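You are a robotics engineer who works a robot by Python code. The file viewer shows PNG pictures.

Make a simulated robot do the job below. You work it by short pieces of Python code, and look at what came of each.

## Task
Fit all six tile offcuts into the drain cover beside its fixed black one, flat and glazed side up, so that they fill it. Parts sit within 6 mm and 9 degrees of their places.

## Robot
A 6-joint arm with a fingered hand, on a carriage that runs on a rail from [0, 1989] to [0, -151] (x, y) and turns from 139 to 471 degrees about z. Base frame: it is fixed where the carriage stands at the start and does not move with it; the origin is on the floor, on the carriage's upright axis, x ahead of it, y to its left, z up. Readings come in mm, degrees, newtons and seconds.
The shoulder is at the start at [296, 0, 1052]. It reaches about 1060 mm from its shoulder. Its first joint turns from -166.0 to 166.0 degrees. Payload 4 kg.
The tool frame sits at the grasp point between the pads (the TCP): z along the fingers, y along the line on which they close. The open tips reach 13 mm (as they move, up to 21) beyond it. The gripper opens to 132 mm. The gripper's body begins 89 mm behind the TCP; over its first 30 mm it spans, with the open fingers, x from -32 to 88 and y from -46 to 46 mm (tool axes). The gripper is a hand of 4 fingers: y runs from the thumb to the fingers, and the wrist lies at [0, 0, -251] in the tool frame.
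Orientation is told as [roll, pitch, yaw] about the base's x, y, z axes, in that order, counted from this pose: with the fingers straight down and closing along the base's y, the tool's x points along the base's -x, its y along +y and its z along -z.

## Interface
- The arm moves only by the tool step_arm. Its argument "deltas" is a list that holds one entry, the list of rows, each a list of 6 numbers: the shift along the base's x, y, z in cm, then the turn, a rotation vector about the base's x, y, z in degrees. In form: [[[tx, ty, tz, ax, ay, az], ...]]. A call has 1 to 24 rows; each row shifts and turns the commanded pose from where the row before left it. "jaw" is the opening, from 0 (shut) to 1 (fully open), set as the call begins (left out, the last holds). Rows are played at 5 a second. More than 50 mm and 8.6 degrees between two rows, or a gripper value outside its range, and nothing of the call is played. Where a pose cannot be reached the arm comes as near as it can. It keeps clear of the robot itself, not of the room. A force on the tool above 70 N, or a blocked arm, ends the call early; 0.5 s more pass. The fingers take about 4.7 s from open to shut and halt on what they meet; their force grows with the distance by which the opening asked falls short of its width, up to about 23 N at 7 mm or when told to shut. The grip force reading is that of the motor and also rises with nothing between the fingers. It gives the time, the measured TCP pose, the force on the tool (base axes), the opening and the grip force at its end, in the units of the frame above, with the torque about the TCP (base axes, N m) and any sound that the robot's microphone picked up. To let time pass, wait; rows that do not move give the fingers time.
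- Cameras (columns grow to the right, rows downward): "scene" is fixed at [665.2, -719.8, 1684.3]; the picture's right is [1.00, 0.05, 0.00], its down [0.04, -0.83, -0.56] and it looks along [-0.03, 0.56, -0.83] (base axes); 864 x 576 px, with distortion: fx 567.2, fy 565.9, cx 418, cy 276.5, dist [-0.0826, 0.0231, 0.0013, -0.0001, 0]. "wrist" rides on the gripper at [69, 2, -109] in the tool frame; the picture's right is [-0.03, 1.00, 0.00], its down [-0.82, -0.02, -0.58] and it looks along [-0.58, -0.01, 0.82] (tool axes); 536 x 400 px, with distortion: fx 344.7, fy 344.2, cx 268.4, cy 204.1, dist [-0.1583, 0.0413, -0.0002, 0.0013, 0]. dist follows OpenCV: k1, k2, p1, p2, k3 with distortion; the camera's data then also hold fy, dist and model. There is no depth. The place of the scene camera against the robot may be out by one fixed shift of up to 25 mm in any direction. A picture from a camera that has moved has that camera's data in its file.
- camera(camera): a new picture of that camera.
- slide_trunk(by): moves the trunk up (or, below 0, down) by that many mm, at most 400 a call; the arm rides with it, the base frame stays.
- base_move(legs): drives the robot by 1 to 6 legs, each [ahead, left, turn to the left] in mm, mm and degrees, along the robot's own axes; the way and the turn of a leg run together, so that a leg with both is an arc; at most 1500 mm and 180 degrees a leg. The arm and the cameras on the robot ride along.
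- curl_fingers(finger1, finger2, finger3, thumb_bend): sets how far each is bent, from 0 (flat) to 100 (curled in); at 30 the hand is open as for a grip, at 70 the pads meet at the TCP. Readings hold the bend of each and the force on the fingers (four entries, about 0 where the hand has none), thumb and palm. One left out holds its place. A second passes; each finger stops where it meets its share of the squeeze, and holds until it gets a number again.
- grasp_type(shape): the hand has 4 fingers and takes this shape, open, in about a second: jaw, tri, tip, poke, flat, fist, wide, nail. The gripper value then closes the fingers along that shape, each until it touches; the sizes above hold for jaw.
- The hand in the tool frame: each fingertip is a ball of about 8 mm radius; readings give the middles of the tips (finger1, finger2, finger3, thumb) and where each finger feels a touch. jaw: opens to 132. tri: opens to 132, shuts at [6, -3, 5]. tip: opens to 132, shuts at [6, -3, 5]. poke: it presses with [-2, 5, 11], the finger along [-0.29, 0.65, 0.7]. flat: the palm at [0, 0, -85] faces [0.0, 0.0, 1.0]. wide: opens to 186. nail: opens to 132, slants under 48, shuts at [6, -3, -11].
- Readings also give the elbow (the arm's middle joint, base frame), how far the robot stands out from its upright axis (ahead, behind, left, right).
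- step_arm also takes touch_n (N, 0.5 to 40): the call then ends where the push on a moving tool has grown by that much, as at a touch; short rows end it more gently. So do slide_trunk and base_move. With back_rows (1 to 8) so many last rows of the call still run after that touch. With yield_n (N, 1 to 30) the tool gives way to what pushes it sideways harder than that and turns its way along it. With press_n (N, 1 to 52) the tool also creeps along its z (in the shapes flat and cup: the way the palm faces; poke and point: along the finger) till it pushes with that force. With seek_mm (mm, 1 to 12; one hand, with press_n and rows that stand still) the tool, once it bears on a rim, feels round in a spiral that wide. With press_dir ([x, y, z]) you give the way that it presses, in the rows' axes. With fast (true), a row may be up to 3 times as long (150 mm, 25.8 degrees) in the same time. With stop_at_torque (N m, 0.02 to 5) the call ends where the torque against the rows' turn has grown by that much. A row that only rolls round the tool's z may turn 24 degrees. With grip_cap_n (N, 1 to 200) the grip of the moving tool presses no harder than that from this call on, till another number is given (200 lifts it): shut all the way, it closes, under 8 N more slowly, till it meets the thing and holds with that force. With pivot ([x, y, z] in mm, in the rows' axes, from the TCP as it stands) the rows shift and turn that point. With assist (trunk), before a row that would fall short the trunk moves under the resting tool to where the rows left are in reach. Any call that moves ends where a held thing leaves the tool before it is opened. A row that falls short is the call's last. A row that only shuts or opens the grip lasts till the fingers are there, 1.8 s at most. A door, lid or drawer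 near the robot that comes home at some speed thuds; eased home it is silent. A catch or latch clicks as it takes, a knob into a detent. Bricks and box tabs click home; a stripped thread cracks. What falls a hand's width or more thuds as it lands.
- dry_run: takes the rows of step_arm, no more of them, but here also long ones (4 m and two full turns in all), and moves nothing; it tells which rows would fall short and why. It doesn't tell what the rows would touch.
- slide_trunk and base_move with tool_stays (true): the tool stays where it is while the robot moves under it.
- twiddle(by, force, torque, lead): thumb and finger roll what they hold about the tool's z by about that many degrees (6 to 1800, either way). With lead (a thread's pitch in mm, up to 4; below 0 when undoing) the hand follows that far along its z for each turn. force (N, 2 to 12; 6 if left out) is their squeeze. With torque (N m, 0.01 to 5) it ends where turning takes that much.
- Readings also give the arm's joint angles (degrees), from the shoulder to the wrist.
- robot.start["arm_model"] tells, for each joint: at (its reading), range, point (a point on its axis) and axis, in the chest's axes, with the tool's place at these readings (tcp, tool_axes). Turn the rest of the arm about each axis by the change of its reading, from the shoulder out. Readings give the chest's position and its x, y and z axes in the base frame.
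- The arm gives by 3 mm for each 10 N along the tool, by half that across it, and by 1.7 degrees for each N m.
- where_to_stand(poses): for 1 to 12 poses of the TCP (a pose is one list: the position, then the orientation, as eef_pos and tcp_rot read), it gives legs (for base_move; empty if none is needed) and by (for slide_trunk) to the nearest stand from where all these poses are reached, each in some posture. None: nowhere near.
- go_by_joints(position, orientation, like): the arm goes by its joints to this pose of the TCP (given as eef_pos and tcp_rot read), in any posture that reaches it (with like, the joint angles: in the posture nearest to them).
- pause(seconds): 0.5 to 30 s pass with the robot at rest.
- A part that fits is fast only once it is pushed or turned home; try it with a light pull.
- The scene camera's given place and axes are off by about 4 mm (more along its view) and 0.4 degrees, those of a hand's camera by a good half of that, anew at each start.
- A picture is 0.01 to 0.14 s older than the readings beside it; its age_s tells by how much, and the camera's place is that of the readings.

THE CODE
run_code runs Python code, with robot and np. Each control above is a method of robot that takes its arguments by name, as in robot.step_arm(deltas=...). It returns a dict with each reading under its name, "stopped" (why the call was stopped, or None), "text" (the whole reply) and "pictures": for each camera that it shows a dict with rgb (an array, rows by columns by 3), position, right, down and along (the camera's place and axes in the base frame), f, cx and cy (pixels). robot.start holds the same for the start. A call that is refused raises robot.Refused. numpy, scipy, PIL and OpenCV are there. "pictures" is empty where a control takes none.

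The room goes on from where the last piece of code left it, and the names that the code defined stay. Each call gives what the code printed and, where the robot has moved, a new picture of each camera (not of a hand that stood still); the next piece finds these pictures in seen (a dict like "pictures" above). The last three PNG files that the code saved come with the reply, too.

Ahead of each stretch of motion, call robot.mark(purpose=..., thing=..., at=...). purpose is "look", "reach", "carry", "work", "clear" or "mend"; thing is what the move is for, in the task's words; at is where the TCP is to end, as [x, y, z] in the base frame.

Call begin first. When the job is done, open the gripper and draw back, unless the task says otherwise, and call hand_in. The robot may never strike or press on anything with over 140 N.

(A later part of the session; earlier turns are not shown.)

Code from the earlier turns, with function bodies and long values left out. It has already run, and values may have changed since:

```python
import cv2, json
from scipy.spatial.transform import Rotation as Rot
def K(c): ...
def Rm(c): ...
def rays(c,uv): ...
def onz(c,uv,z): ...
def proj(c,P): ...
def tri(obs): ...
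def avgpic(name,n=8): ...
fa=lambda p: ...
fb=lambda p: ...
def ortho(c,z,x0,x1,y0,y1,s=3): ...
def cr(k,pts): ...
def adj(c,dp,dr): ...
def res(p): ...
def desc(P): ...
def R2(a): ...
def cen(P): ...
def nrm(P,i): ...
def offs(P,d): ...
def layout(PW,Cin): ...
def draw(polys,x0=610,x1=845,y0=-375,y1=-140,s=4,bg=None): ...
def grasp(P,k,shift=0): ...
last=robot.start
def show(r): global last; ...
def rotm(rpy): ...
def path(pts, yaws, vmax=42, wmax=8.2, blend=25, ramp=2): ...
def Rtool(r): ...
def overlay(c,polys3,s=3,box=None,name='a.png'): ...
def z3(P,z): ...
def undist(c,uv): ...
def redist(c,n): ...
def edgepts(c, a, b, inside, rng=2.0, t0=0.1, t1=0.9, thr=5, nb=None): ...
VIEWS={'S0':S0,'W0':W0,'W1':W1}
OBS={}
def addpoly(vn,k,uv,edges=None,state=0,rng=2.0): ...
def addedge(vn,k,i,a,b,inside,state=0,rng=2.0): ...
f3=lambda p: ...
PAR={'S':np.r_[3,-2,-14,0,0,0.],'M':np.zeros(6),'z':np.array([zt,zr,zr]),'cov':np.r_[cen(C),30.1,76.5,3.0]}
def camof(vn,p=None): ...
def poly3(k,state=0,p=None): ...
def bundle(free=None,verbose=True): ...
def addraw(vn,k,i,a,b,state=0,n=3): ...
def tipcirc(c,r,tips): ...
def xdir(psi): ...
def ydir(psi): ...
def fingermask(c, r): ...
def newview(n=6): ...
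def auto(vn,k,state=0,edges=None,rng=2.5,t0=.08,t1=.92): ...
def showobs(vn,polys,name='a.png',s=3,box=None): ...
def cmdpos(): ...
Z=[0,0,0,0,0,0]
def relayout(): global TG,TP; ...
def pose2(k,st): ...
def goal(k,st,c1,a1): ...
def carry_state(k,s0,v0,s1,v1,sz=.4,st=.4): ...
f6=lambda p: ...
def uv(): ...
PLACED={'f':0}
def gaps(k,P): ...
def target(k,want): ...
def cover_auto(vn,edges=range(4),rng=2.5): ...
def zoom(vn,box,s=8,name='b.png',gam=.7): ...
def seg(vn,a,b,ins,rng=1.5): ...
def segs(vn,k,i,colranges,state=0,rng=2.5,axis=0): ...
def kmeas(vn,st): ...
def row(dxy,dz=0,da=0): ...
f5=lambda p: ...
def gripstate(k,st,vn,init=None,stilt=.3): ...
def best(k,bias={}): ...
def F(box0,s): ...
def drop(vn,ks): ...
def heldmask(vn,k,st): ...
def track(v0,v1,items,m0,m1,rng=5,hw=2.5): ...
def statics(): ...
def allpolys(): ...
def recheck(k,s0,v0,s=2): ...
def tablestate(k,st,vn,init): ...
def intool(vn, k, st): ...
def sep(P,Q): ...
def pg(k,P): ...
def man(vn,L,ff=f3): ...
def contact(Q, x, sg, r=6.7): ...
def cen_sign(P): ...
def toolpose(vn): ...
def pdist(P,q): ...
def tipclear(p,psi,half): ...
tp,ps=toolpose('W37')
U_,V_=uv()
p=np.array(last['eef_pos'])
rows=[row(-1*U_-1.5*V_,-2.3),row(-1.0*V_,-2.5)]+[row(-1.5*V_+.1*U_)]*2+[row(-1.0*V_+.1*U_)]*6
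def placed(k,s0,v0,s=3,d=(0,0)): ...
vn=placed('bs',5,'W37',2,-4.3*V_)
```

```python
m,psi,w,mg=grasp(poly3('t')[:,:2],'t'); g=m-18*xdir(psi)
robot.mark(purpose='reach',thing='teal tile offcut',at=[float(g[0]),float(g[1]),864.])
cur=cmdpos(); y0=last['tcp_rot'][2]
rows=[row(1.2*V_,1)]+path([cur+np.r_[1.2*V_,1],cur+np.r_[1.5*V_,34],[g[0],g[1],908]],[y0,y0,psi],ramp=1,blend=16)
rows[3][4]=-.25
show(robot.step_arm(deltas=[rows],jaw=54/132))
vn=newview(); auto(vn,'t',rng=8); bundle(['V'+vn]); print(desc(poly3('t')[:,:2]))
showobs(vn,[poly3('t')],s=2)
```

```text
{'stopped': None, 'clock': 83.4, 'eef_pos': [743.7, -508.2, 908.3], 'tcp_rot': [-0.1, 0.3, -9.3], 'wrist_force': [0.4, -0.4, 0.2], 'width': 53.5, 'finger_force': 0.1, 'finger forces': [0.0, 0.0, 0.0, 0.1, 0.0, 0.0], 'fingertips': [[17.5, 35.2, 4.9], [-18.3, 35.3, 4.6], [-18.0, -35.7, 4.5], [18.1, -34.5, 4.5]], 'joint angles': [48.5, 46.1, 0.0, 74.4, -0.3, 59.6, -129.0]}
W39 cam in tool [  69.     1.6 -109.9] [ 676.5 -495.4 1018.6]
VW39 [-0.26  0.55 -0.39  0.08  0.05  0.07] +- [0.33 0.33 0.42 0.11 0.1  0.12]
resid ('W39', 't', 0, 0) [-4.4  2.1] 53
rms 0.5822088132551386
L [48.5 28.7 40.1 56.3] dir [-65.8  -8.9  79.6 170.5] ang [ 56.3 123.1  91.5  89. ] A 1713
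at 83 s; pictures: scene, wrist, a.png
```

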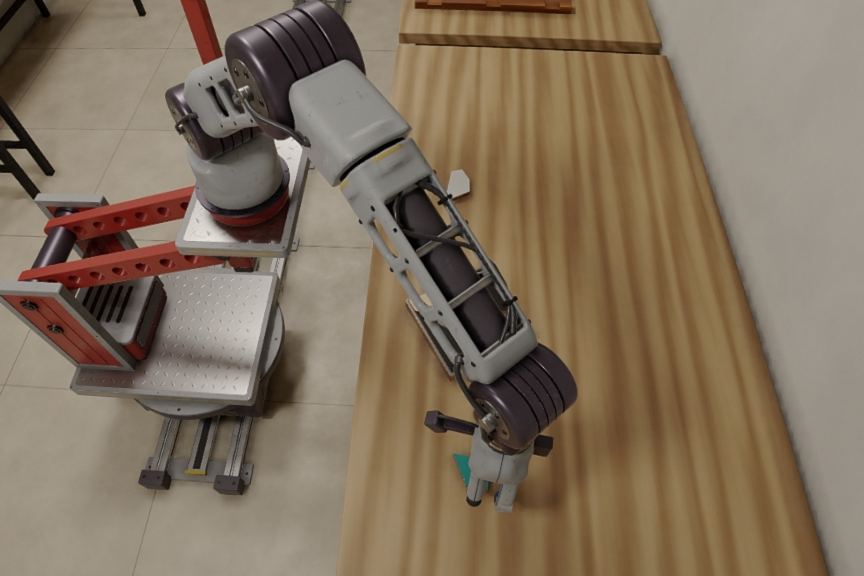

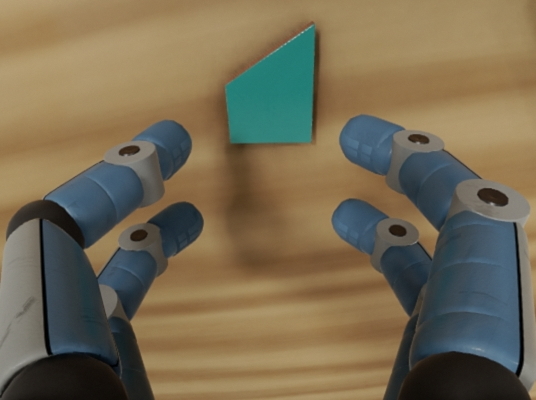

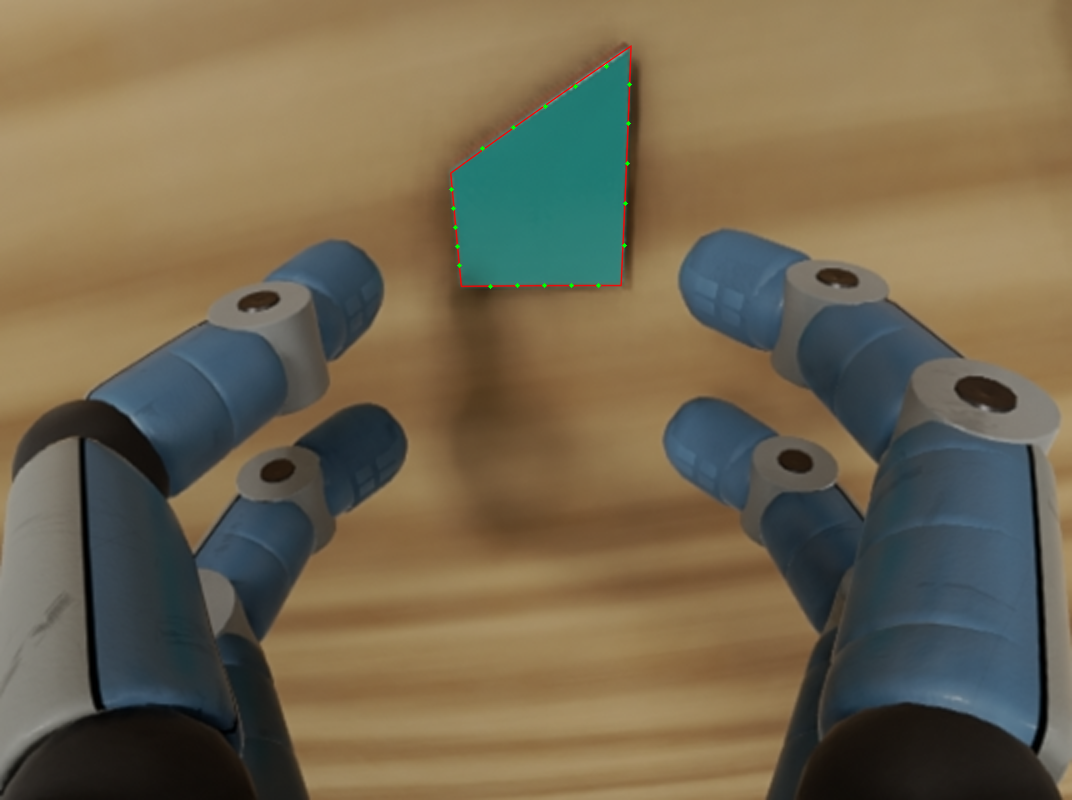

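```python
OBS.pop(('W39','t',0,0),None)
cp=cmdpos(); print(g,psi,w,cp); y0=last['tcp_rot'][2]
rows=path([cp,[g[0],g[1],885],[g[0],g[1],867]],[y0,psi,psi],vmax=22,ramp=1)
show(robot.step_arm(deltas=[rows]))
show(robot.step_arm(deltas=[[Z]*4],press_n=3))
vn=newview(); auto(vn,'t',rng=8); bundle(['V'+vn]); P=intool(vn,'t',0); print(P.round(1),cen(P[:,:2])); showobs(vn,[poly3('t')],s=5,box=(150,20,390,220))
```

```text
[ 741.94425214 -505.70063636] -9.185429669946743 40.309502368422756 [ 742.0903855  -505.7916813   908.12597675]
{'stopped': None, 'clock': 84.5, 'eef_pos': [742.7, -505.6, 867.5], 'tcp_rot': [-0.3, 0.2, -9.2], 'wrist_force': [0.1, -0.1, -0.3], 'width': 53.5, 'finger_force': 0.1, 'finger forces': [0.1, 0.0, 0.0, 0.1, 0.1, 0.0], 'fingertips': [[17.5, 35.2, 4.9], [-18.3, 35.3, 4.6], [-18.0, -35.7, 4.5], [18.1, -34.5, 4.5]], 'joint angles': [48.3, 48.5, 0.0, 76.4, -0.4, 55.1, -129.0]}
{'stopped': None, 'clock': 85.5, 'eef_pos': [743.6, -504.2, 864.5], 'tcp_rot': [-0.3, 0.2, -9.2], 'wrist_force': [-0.5, -0.4, 2.9], 'width': 53.5, 'finger_force': 0.3, 'finger forces': [0.9, 0.1, 1.7, 0.0, 0.1, 0.0], 'fingertips': [[17.5, 35.2, 4.9], [-18.3, 35.3, 4.6], [-18.0, -35.7, 4.5], [18.1, -34.5, 4.5]], 'joint angles': [48.3, 48.8, 0.0, 76.6, -0.4, 54.5, -128.9]}
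W40 cam in tool [  69.6    0.4 -109.7] [ 675.4 -492.2  974.4]
VW40 [ 0.05  0.43 -0.77  0.05  0.02  0.11] +- [0.29 0.25 0.35 0.11 0.11 0.12]
resid ('W40', 't', 0, 0) [-3.7  2.7] 47
rms 0.586012166734387
[[ 52.5  19.4   4. ]
 [ 25.8 -21.2   4.1]
 [ -2.9 -21.1   4. ]
 [ -3.9  19.    3.8]] [18.61154663  1.16240747]
at 85 s; pictures: scene, wrist, a.png
```

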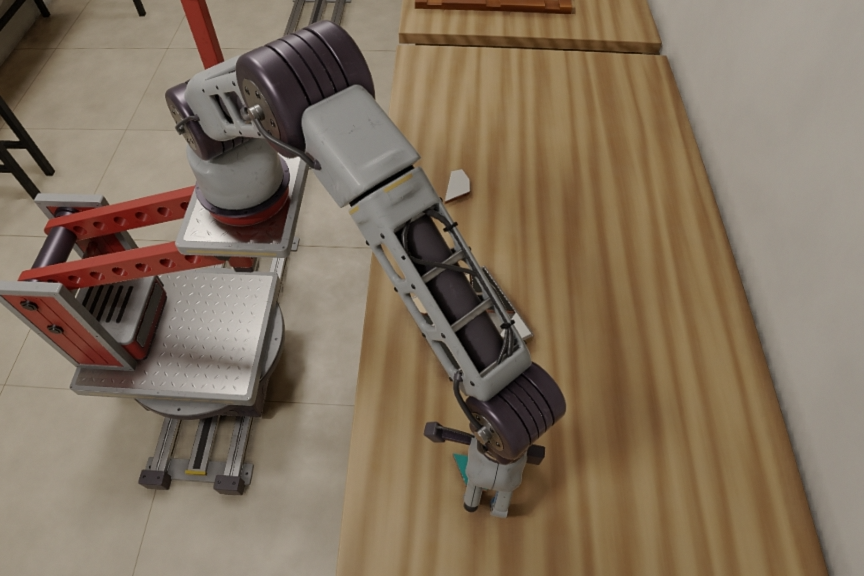

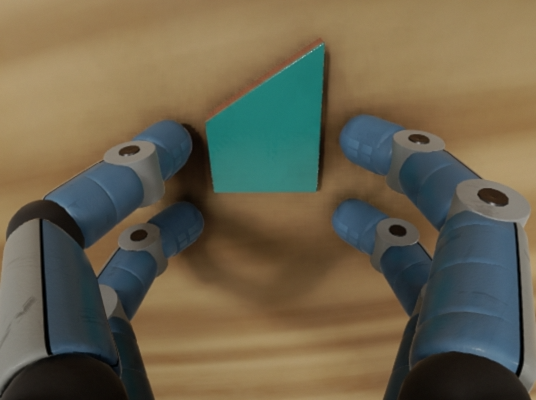

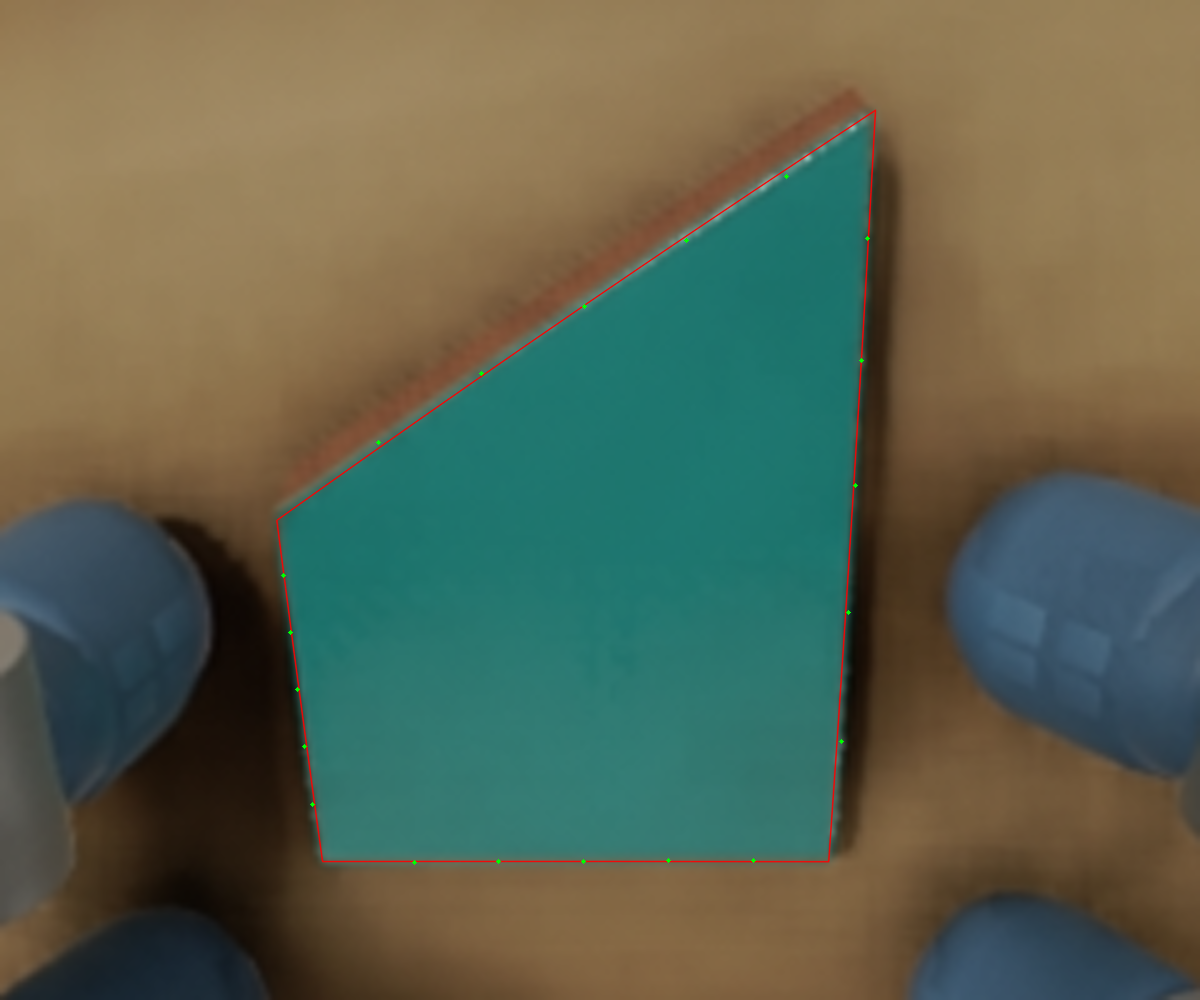

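```python
_auto=auto
def auto(vn,k,*a,**kw):
    c=VIEWS[vn]; keep=c['rgbf']
    if k=='t': c['rgbf']=np.repeat((keep[...,1]-keep[...,0])[...,None],3,2)
    try: _auto(vn,k,*a,**kw)
    finally: c['rgbf']=keep
for v in sorted({key[0] for key in OBS if key[1]=='t' and key[0] not in('S0','W0','W2','W3')}): auto(v,'t',0,rng=2.5)
show(robot.step_arm(deltas=[[Z]*4],jaw=29/132,grip_cap_n=10,press_n=3))
bundle(verbose=False); print(desc(poly3('t')[:,:2]))
v0=newview(); gripstate('t',1,v0,None,1.0)
relayout(); c1,a1=target('t',{'bs':None,'w2':None,'f':None}); g,da=goal('t',1,c1,a1); print(g,da)
robot.mark(purpose='carry',thing='teal tile offcut',at=[float(g[0]),float(g[1]),885.])
cur=np.array(last['eef_pos']); y0=last['tcp_rot'][2]
assert min(last['finger forces'][0],last['finger forces'][4])>4
show(robot.step_arm(deltas=[[row([0,0],5),row([0,0],8)]]))
vn=newview(2); carry_state('t',1,v0,2,vn,1.0,4)
for rng in(5,2): auto(vn,'t',2,rng=rng); bundle(['Tt2'],rng==2)
if last['stopped'] is None and abs(PAR['Tt2'][4:]).max()<3.5 and min(last['finger forces'][0],last['finger forces'][4])>4:
    rows=path([cur+[0,0,13],[cur[0],cur[1]+5,912],[g[0],g[1],912],[g[0],g[1],889.5]],[y0,y0-8,y0+da+3,y0+da],vmax=30,wmax=8.4,ramp=1,blend=18); print(len(rows))
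    show(robot.step_arm(deltas=[rows]))
    v0=vn; vn=newview(); carry_state('t',2,v0,3,vn,.6,2)
    for rng in(5,2): auto(vn,'t',3,rng=rng); bundle(['Tt3'],rng==2)
    showobs(vn,allpolys()+[poly3('t',3)]); zoom(vn,(0,0,536,330),3)
```

```text
{'stopped': None, 'clock': 87.8, 'eef_pos': [743.7, -504.6, 864.2], 'tcp_rot': [-0.2, 0.3, -9.2], 'wrist_force': [-0.6, 0.7, 3.0], 'width': 31.5, 'finger_force': 7.4, 'finger forces': [9.6, 0.0, 0.0, 0.0, 6.9, 0.0], 'fingertips': [[17.7, 25.6, 4.3], [-17.8, 13.9, 1.5], [-17.4, -12.9, 3.1], [17.4, -25.2, 5.0]], 'joint angles': [48.3, 48.9, 0.0, 76.4, -0.4, 54.8, -129.0]}
rms 0.5398462202667242
L [48.5 29.2 40.7 56.5] dir [-66.2  -9.1  79.7 170.9] ang [ 57.  122.9  91.3  88.8] A 1743
W41 cam in tool [  69.2    1.4 -108.6] [ 676.2 -491.9  973.2]
rms 0.5395385820931673
Tt1 [ 737.   -502.07    0.18  860.18    0.06   -0.32] +- [0.58 0.58 0.27 0.28 0.7  0.76]
VW41 [ 0.    0.    0.27 -0.   -0.01  0.  ] +- [0.5  0.5  0.37 0.12 0.12 0.12]
rms 0.5388984987609255
gaps [1.54 1.88] rms 0.18
t {'bs': [2.7, 2.5], 'w2': [2.7, 2.6], 'f': [2.5, 2.7]} {'f': 2.5, 'w2': 2.6, 'bs': 2.5}
[ 742.80362986 -283.45764999] -114.25300688212982
{'stopped': None, 'clock': 88.7, 'eef_pos': [742.9, -505.2, 876.1], 'tcp_rot': [-0.3, 0.2, -9.2], 'wrist_force': [-0.4, -0.6, -0.8], 'width': 31.0, 'finger_force': 6.5, 'finger forces': [7.4, 0.0, 0.0, 0.0, 7.3, 0.1], 'fingertips': [[17.7, 25.6, 4.3], [-17.9, 13.0, 1.8], [-17.4, -11.8, 3.2], [18.6, -26.0, 5.1]], 'joint angles': [48.3, 47.9, 0.0, 76.2, -0.4, 55.8, -129.0]}
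W42 cam in tool [  68.8    1.7 -110.6] [ 675.7 -492.   986.9]
rms 0.5369635586585143
Tt2 [ 736.82 -502.37   -0.11  872.96   -1.64   -1.67] +- [0.17 0.1  0.38 0.42 1.22 1.25]
rms 0.5369626907926044
15
{'stopped': None, 'clock': 92.2, 'eef_pos': [743.3, -284.3, 887.0], 'tcp_rot': [-0.1, 0.0, -123.3], 'wrist_force': [-0.6, 0.6, -0.2], 'width': 31.0, 'finger_force': 6.8, 'finger forces': [7.4, 0.1, 0.1, 0.0, 7.6, 0.0], 'fingertips': [[17.7, 25.6, 4.3], [-18.1, 12.6, 0.9], [-17.9, -12.1, 1.0], [18.6, -26.0, 5.1]], 'joint angles': [32.3, 30.9, 0.0, 108.0, 0.0, 41.2, 1.0]}
W43 cam in tool [  68.9    0.6 -109.4] [ 781.8 -227.2  996.4]
rms 0.5358237647340843
Tt3 [ 747.34 -278.93 -114.46  883.23   -1.27    2.04] +- [0.13 0.14 0.32 0.37 0.81 1.25]
rms 0.5357641471297601
at 92 s; pictures: scene, wrist, a.png, b.png
```

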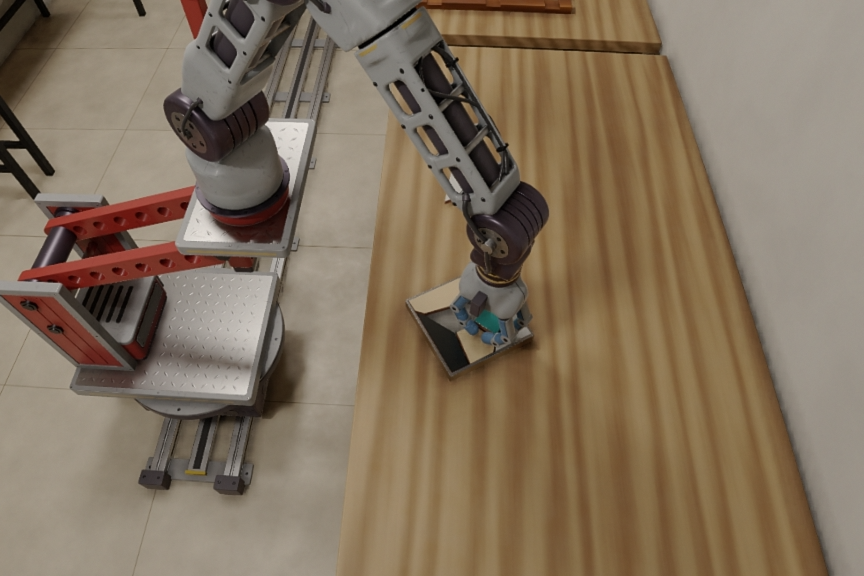

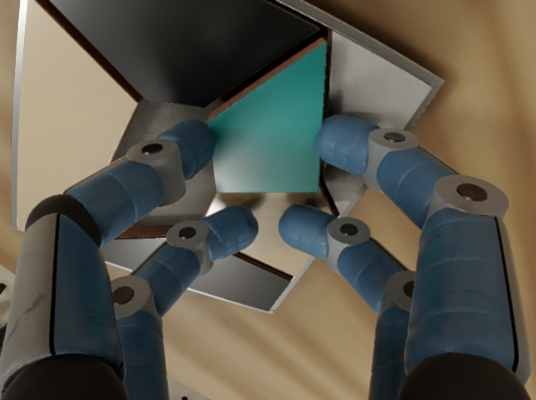

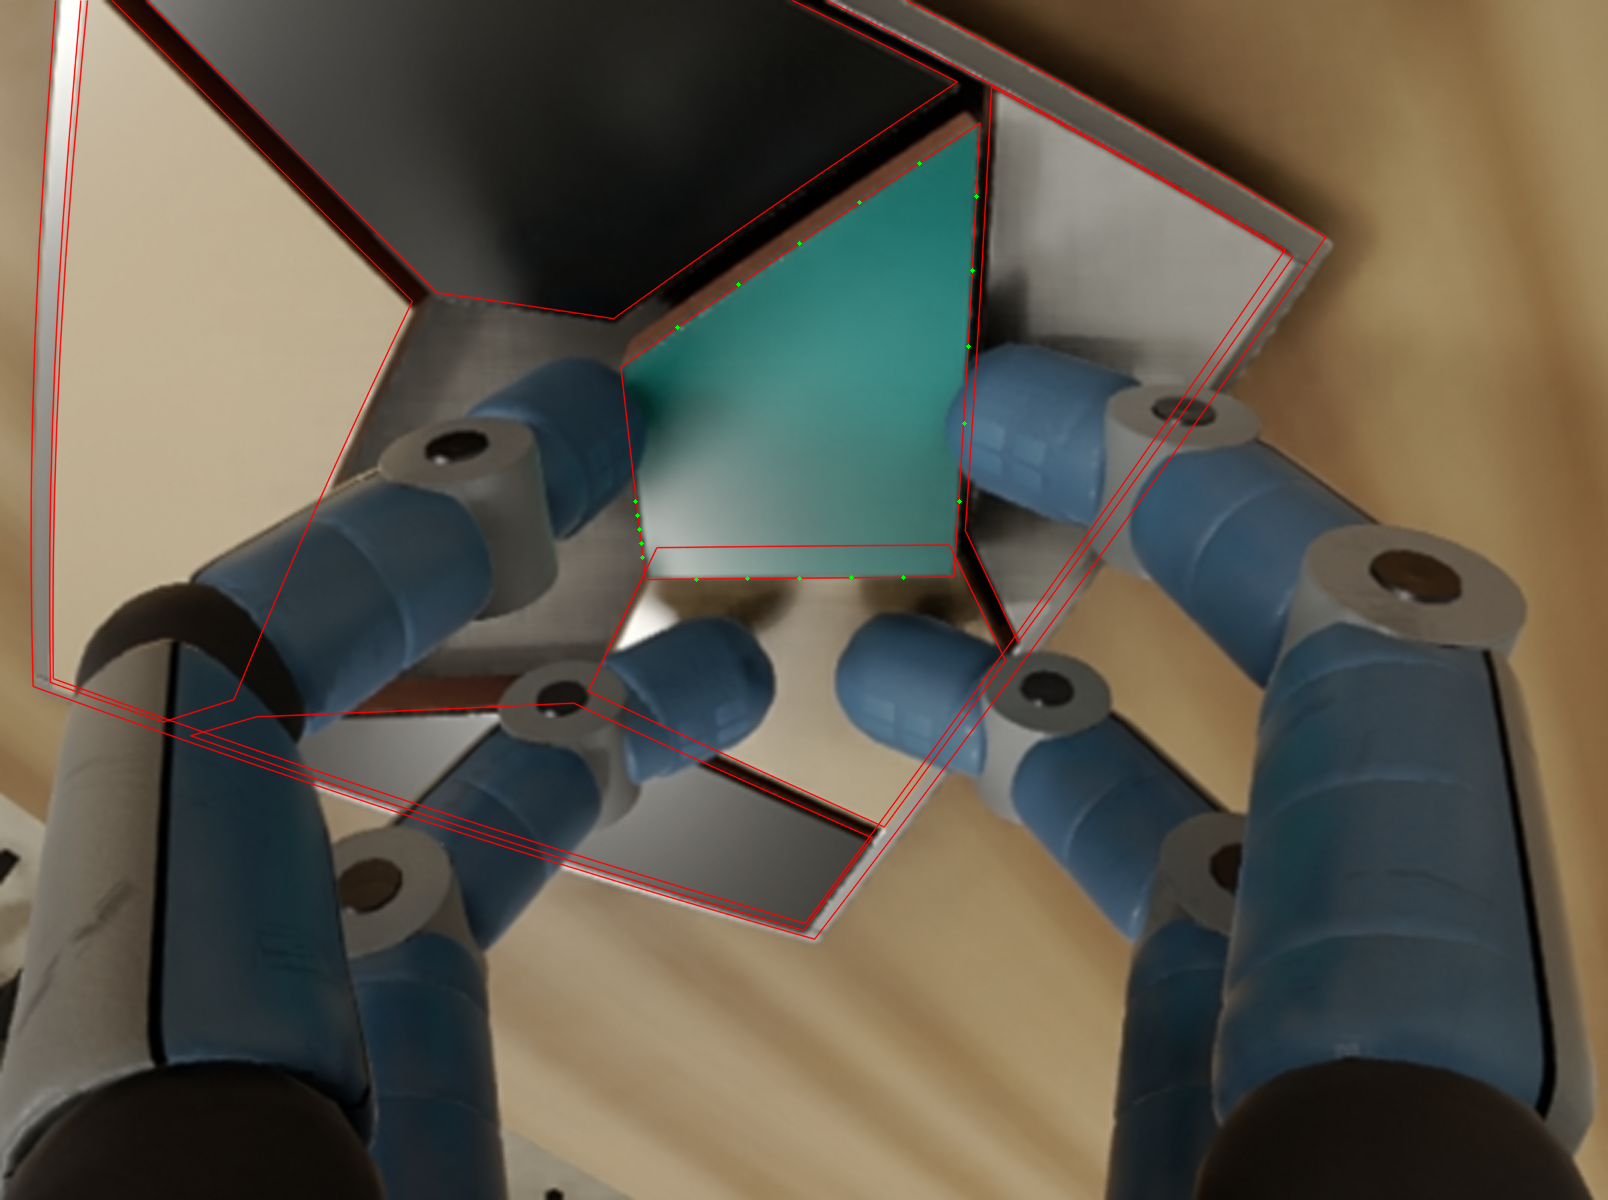

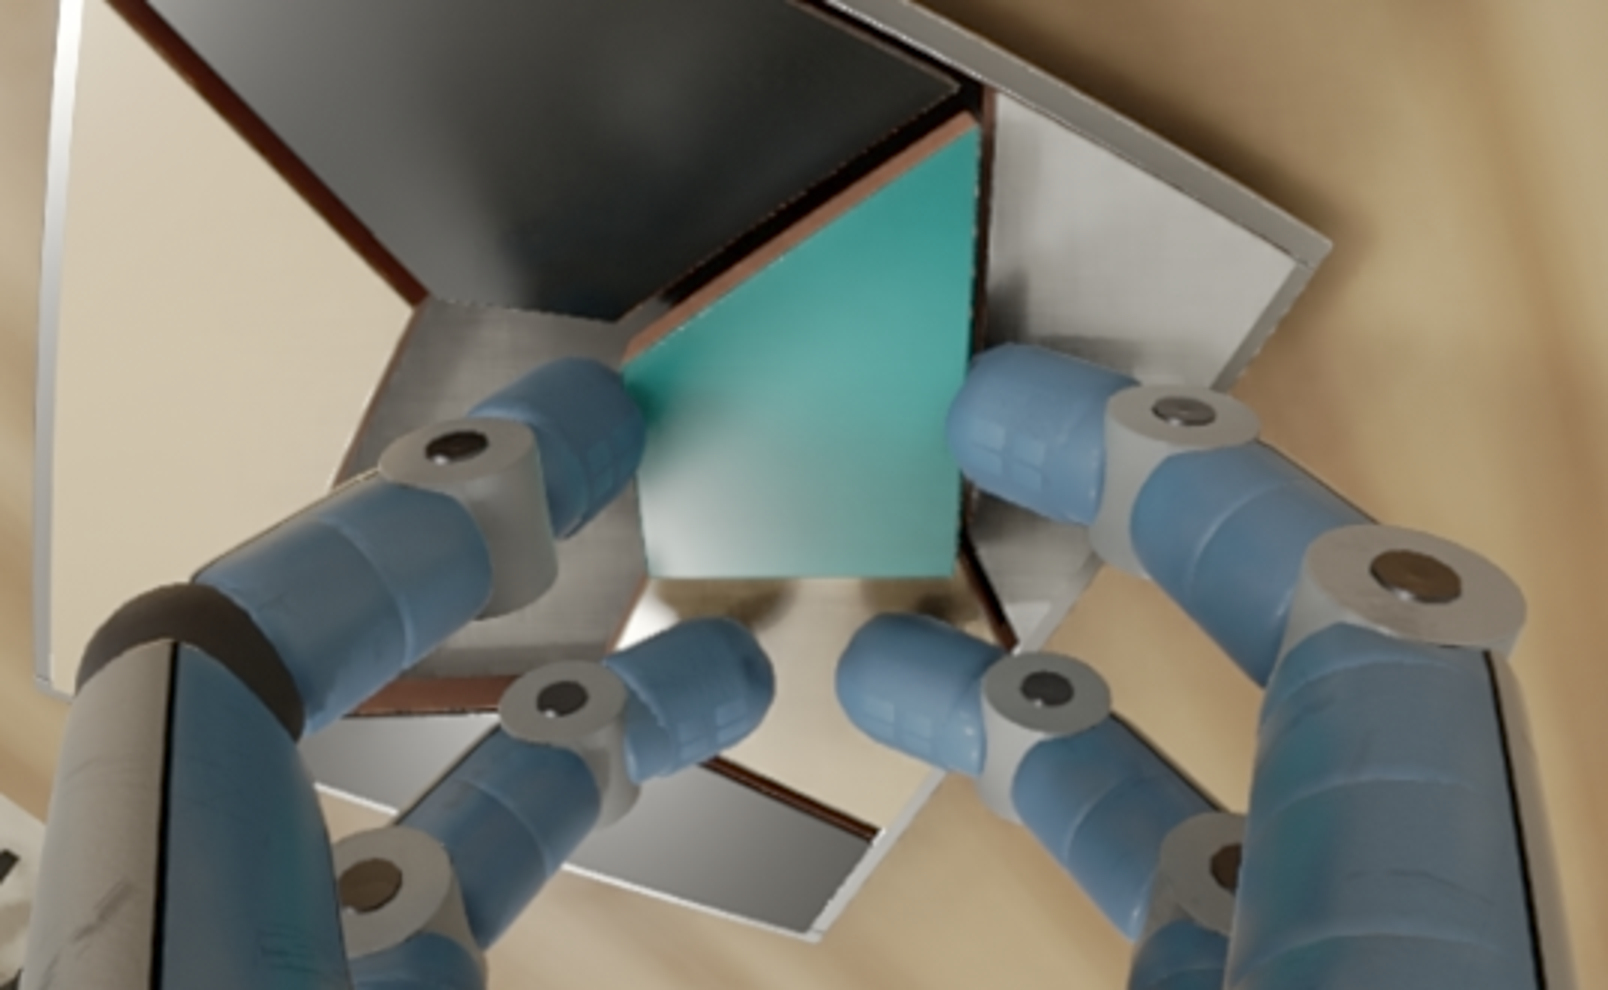

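```python
man('W43',[('co',2,(907,0),(1334,243),20),('co',1,(1334,243),(817,943),20),('co',0,(817,943),(35,691),20),('co',3,(35,691),(57,0),20),
('bl',3,(102,0),(415,306),20),('bl',2,(415,306),(329,486),10),('f',1,(432,297),(616,323),10),('f',2,(616,323),(960,88),20),('f',3,(792,0),(960,88),8),('f',0,(143,0),(432,297),10),
('w2',2,(995,92),(969,534),20),('w2',3,(969,534),(1018,642),8),('bs',3,(720,756),(882,830),10),('bs',2,(648,580),(612,655),5),('k',1,(703,764),(872,841),10),('k',2,(340,716),(497,710),8)])
bundle(verbose=False); print(PAR['z'],PAR['cov'],PAR['VW43'],PAR['Tt3']); pg('t',poly3('t',3)); relayout()
c1,a1=target('t',{'bs':None,'w2':None,'f':None}); g,da=goal('t',3,c1,a1); print(g-last['eef_pos'][:2],da,cmdpos(),toolpose('W43'))
showobs('W43',allpolys()+[poly3('t',3)],s=2)
```

```text
resid ('W43', 'bl', 5, 3) [-3.1  0.7] 20
resid ('W43', 'f', 0, 0) [-0.2  2.8] 10
rms 0.5689430789879386
[860.27902143 870.78720049 872.51711543] [ 715.70180044 -261.96023897   30.41949268   75.27241252    3.77033467] [ 0.11104643  0.53761537 -0.94868696  0.01284602  0.12201098 -0.0505138 ] [ 747.19408123 -278.27918803 -114.37226174  882.5569082    -0.92689994    1.61246094]
t {'bs': [2.6, 2.2], 'w2': [3.4, 3.0], 'f': [2.7, 2.6]} {'f': 2.6, 'w2': 3.0, 'bs': 2.2}
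gaps [1.56 1.87] rms 0.17
t {'bs': [2.7, 2.6], 'w2': [2.7, 2.6], 'f': [2.6, 2.7]} {'f': 2.6, 'w2': 2.6, 'bs': 2.6}
[ 0.68112451 -0.15757678] 0.30531495197118375 [ 741.94204913 -284.55166699  887.57503933] (array([ 742.34945077, -283.19458992,  886.29854022]), np.float64(-123.34092594318439))
at 92 s; pictures: scene, wrist, a.png
```

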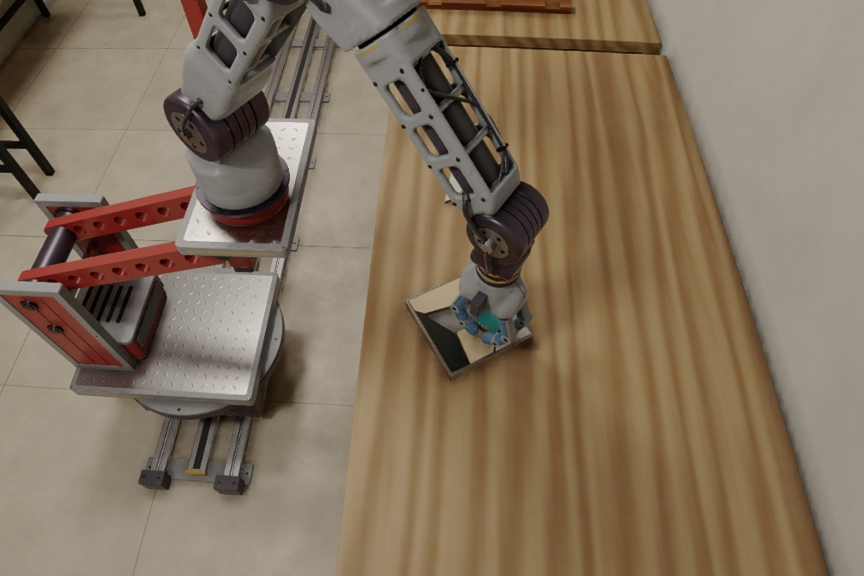

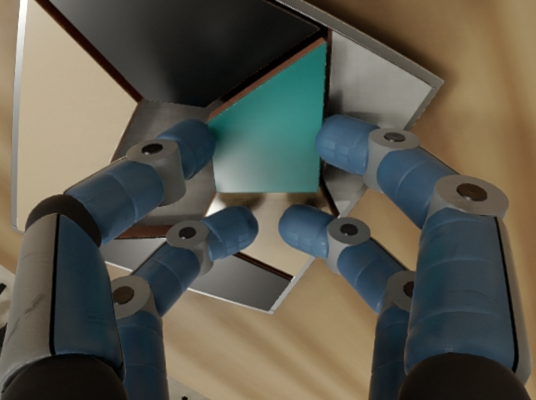

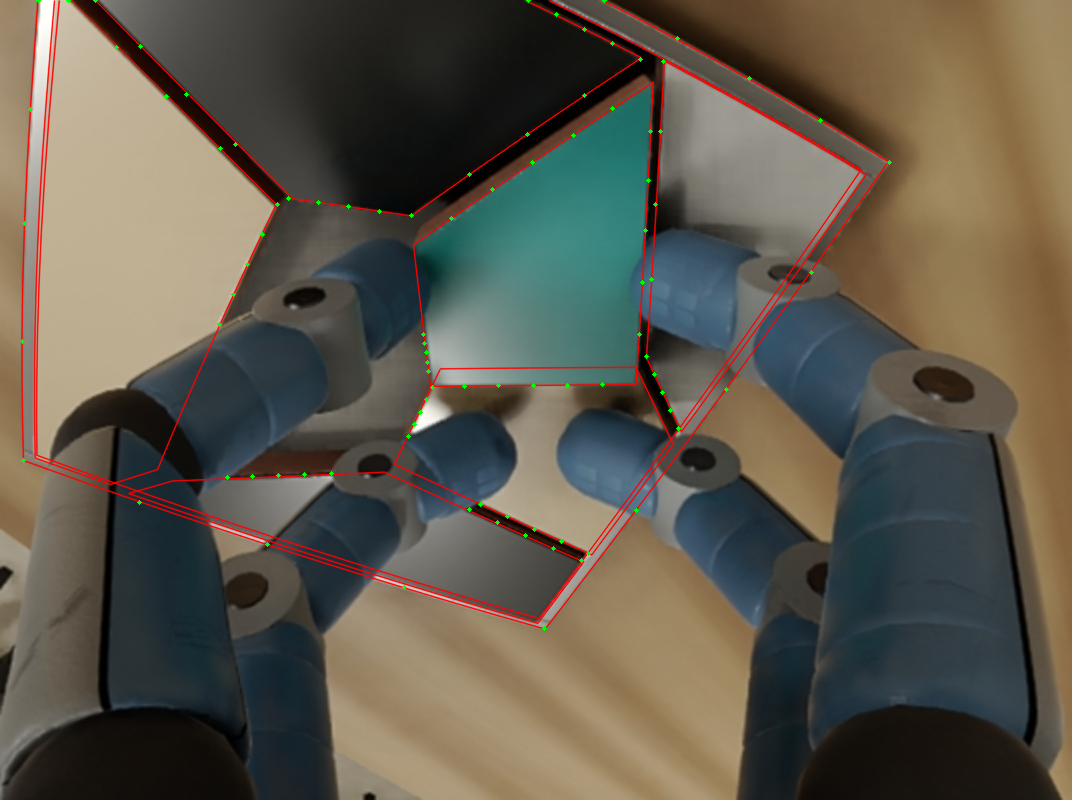

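```python
robot.mark(purpose='clear',thing='teal tile offcut',at=last['eef_pos'])
show(robot.step_arm(deltas=[[Z]],jaw=46/132))
vn=placed('t',3,'W43'); print(best('w1'))
```

```text
{'stopped': None, 'clock': 93.5, 'eef_pos': [743.2, -284.2, 887.2], 'tcp_rot': [-0.1, 0.0, -123.2], 'wrist_force': [0.3, -0.7, 0.2], 'width': 45.5, 'finger_force': 0.0, 'finger forces': [0.0, 0.1, 0.0, 0.0, 0.0, 0.0], 'fingertips': [[18.1, 30.6, 5.0], [-17.4, 30.1, 5.1], [-17.8, -28.5, 4.6], [17.6, -30.9, 4.1]], 'joint angles': [32.4, 30.9, 0.0, 108.0, 0.0, 41.3, 0.8]}
W44 cam in tool [  68.7    0.7 -109.5] [ 781.6 -227.2  996.7]
resid ('W43', 'bl', 5, 3) [-3.1  0.7] 20
resid ('W43', 'f', 0, 0) [-0.2  2.8] 10
resid ('W44', 'co', 0, 1) [-0.2  3. ] 47
resid ('W44', 'w2', 10, 2) [0.4 7. ] 24
resid ('W44', 'bs', 6, 0) [-6.3  4.3] 4
rms 0.6539218745101155
resid ('W43', 'bl', 5, 3) [-3.1  0.7] 20
resid ('W43', 'f', 0, 0) [-0.2  2.8] 10
rms 0.5632405764955475
resid ('W43', 'bl', 5, 3) [-3.1  0.7] 20
resid ('W43', 'f', 0, 0) [-0.2  2.8] 10
resid ('W44', 't', 4, 0) [ 3.2 -0.1] 58
resid ('W44', 't', 4, 1) [0.7 2.6] 40
resid ('W44', 't', 4, 2) [3.1 0.3] 60
resid ('W44', 't', 4, 3) [ 1.1 31.1] 36
rms 1.135450213599169
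VW44 [ 0.03  0.62 -0.99  0.04  0.07 -0.05] +- [0.18 0.18 0.12 0.06 0.08 0.04]
Tt4 [ 745.47 -277.28 -113.37] +- [0.11 0.11 0.19]
resid ('W43', 'bl', 5, 3) [-3.1  0.7] 20
resid ('W43', 'f', 0, 0) [-0.2  2.8] 10
rms 0.5666827277878254
t {'bs': [2.1, 2.4], 'w2': [5.2, 5.8], 'f': [1.0, 1.7]} {'f': 1.0, 'w2': 5.2, 'bs': 2.1}
w1 {'bl': [2.2, 2.2], 'k': [2.2, 2.6], 'bs': [3.6, 4.9], 't': [2.2, 2.2], 'f': [2.7, 3.6]} {'f': 2.7, 'k': 2.2, 'bl': 2.2, 'bs': 3.7, 't': 2.2}
(array([ 696.02160463, -260.36286698]), np.float64(-61.01701041534209))
at 94 s; pictures: scene, wrist, a.png, b.png
```

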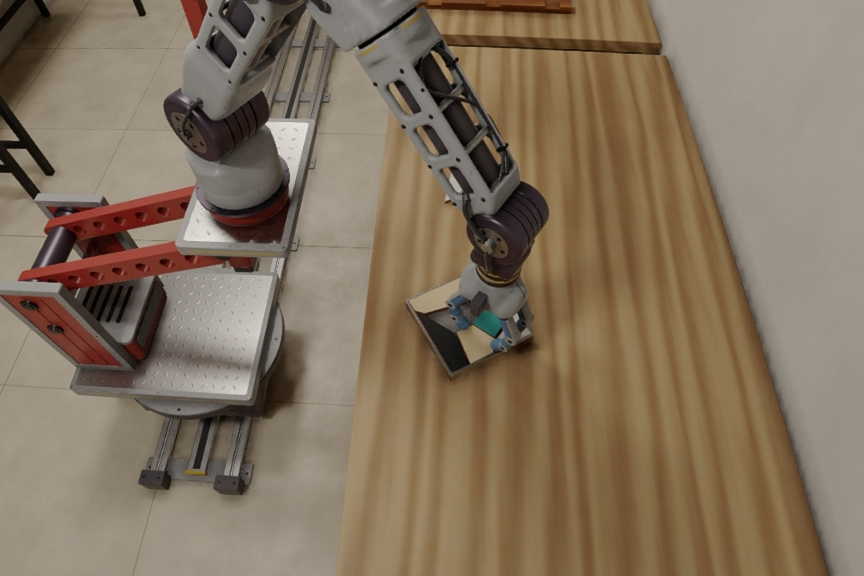

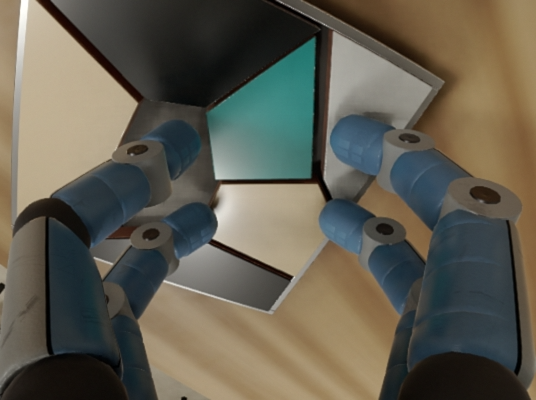

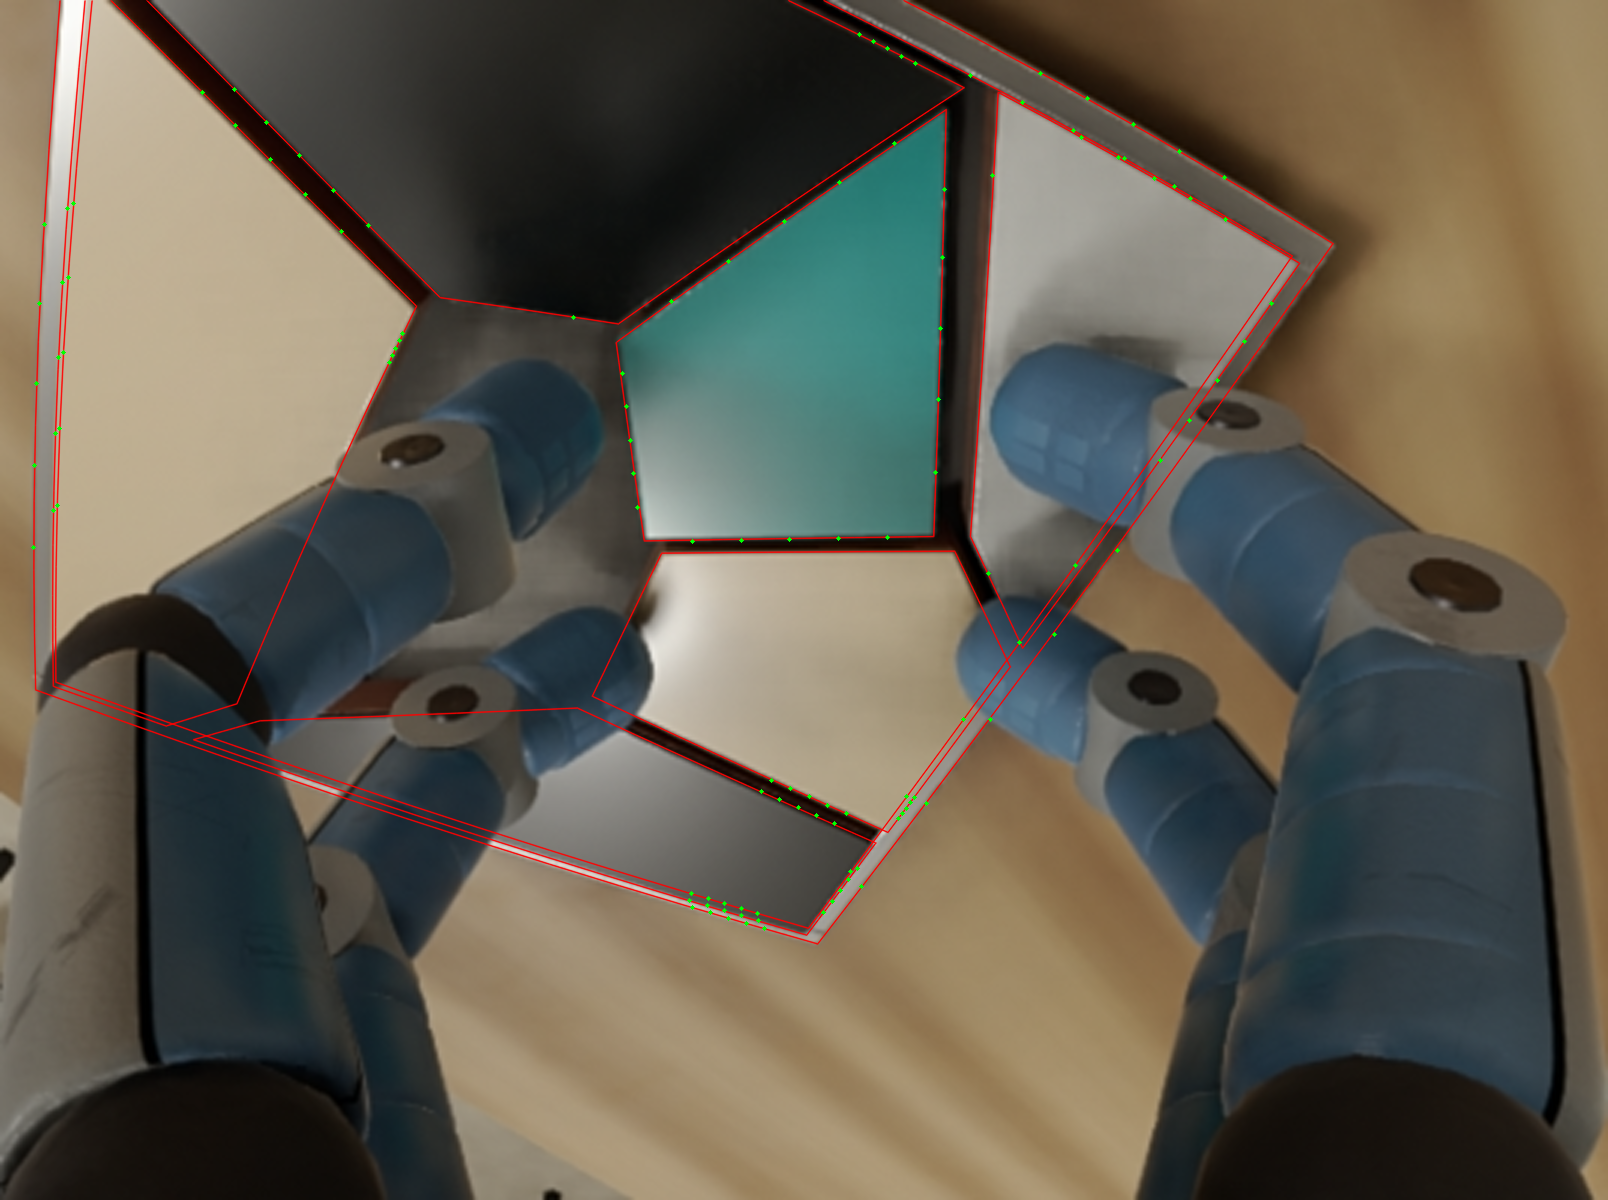

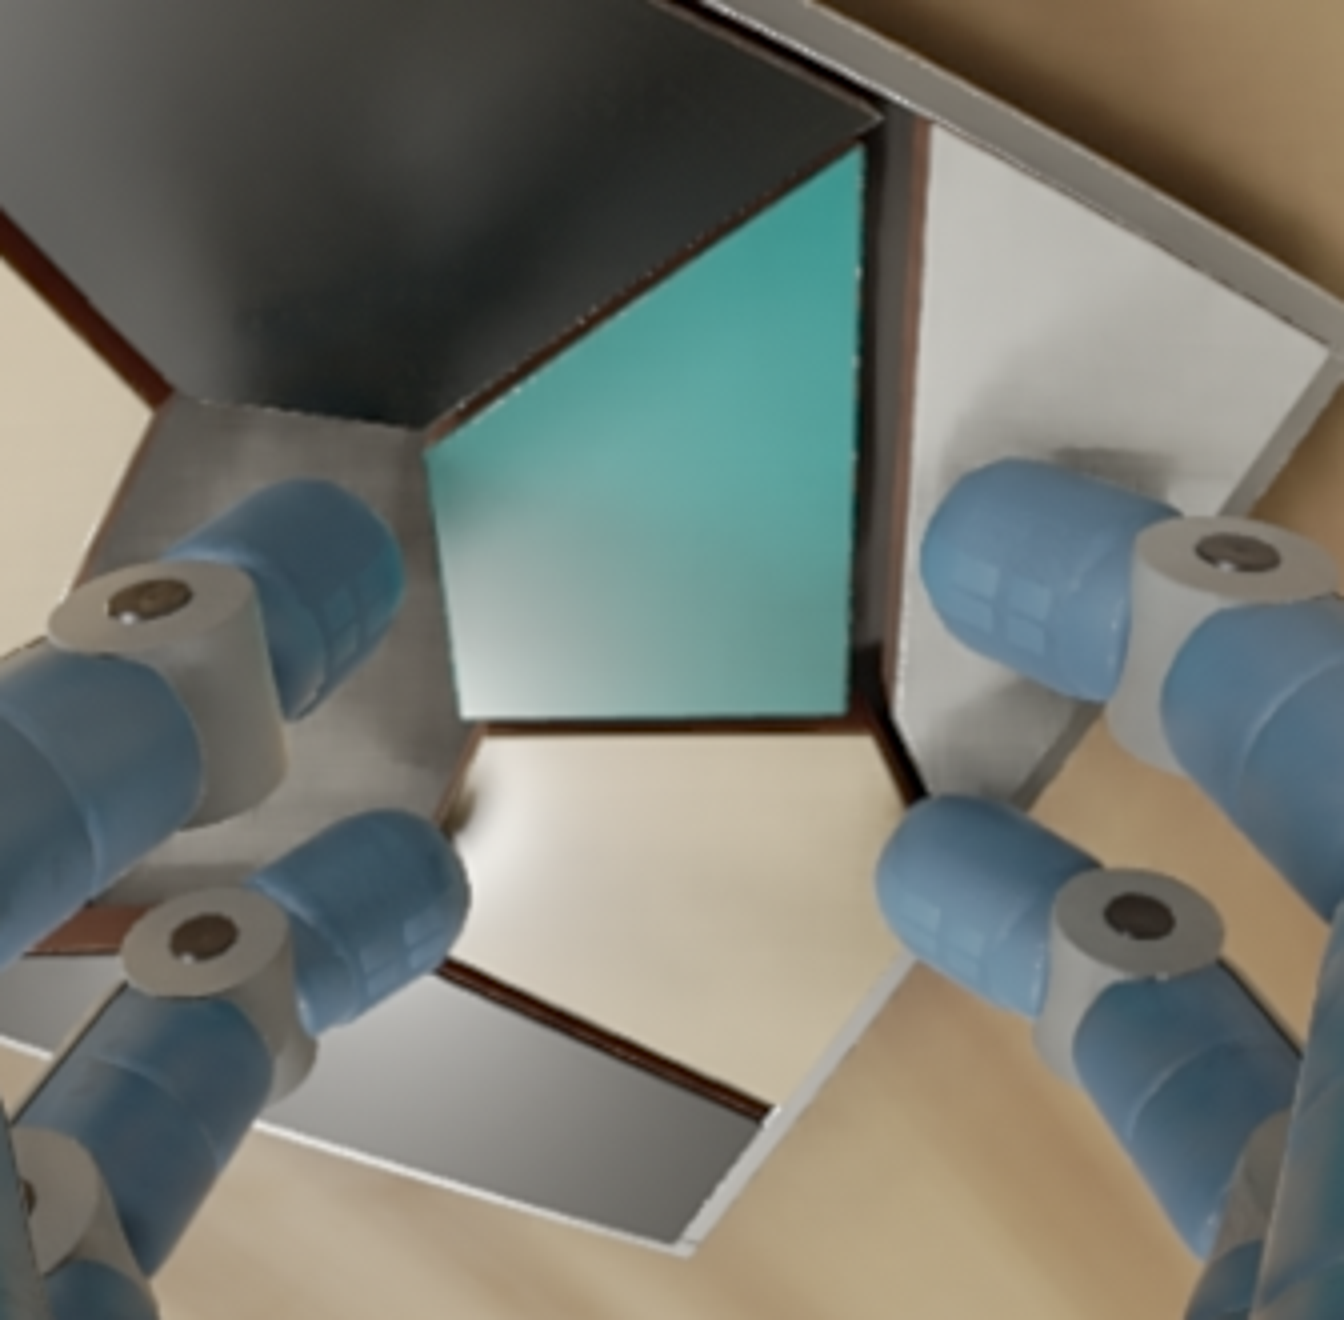

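```python
psi=-123.3; xd,yd=xdir(psi),ydir(psi); zc=lambda d:np.array([-d[1],d[0],0.])
rv=7*zc(xd)+4.5*zc(-yd); piv=np.r_[18*xd-30.7*yd,-5]; p=np.array(last['eef_pos'])
endp=p+piv-Rot.from_rotvec(np.radians(rv)).apply(piv)+np.r_[5.5*yd,-4.5]
robot.mark(purpose='work',thing='teal tile offcut',at=endp.tolist())
rows=[[0,0,-.15,*(rv*.55).tolist()],[0,0,-.2,*(rv*.45).tolist()],row(1.0*yd,-1.0)]+[row(1.5*yd)]*2+[row(1.0*yd),row(.5*yd)]
show(robot.step_arm(deltas=[rows],pivot=piv.tolist(),touch_n=3))
vn=placed('t',4,'W44',3,3.3*yd); print(best('w1'))
```

```text
{'stopped': None, 'clock': 95.1, 'eef_pos': [746.8, -286.2, 888.4], 'tcp_rot': [4.4, -7.0, -123.7], 'wrist_force': [-0.2, 0.8, 0.3], 'width': 46.0, 'finger_force': 0.1, 'finger forces': [0.1, 0.1, 0.0, 0.1, 0.8, 0.0], 'fingertips': [[18.1, 30.6, 5.0], [-18.3, 30.9, 4.3], [-17.8, -31.4, 4.7], [17.6, -30.9, 4.1]], 'joint angles': [29.0, 29.7, 0.0, 110.5, -12.3, 36.6, 14.2]}
W45 cam in tool [  68.8    2.  -107.8] [ 786.7 -215.   986.8]
resid ('W43', 'bl', 5, 3) [-3.1  0.7] 20
resid ('W43', 'f', 0, 0) [-0.2  2.8] 10
rms 0.5657416156390765
resid ('W43', 'bl', 5, 3) [-3.1  0.7] 20
resid ('W43', 'f', 0, 0) [-0.2  2.8] 10
rms 0.5649798765447703
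resid ('W43', 'bl', 5, 3) [-3.1  0.7] 20
resid ('W43', 'f', 0, 0) [-0.2  2.8] 10
resid ('W45', 't', 5, 0) [1.4 8.9] 19
resid ('W45', 't', 5, 2) [7.3 3.8] 60
rms 0.6771945226043633
VW45 [-0.66  0.08  0.64 -0.02  0.07 -0.04] +- [0.2  0.17 0.15 0.07 0.08 0.05]
Tt5 [ 748.41 -279.22 -114.15] +- [0.15 0.17 0.3 ]
resid ('W43', 'bl', 5, 3) [-3.1  0.7] 20
resid ('W43', 'f', 0, 0) [-0.2  2.8] 10
rms 0.5647248176722713
t {'bs': [2.4, 2.2], 'w2': [1.8, 1.6], 'f': [3.4, 3.5]} {'f': 3.4, 'w2': 1.6, 'bs': 2.2}
w1 {'bl': [3.0, 2.5], 'k': [2.5, 2.5], 'bs': [3.0, 4.1], 't': [4.8, 5.0], 'f': [2.5, 3.3]} {'f': 2.5, 'k': 2.5, 'bl': 2.5, 'bs': 3.1, 't': 4.8}
(array([ 696.75663845, -260.74762524]), np.float64(-61.3777337563522))
at 95 s; pictures: scene, wrist, a.png, b.png
```

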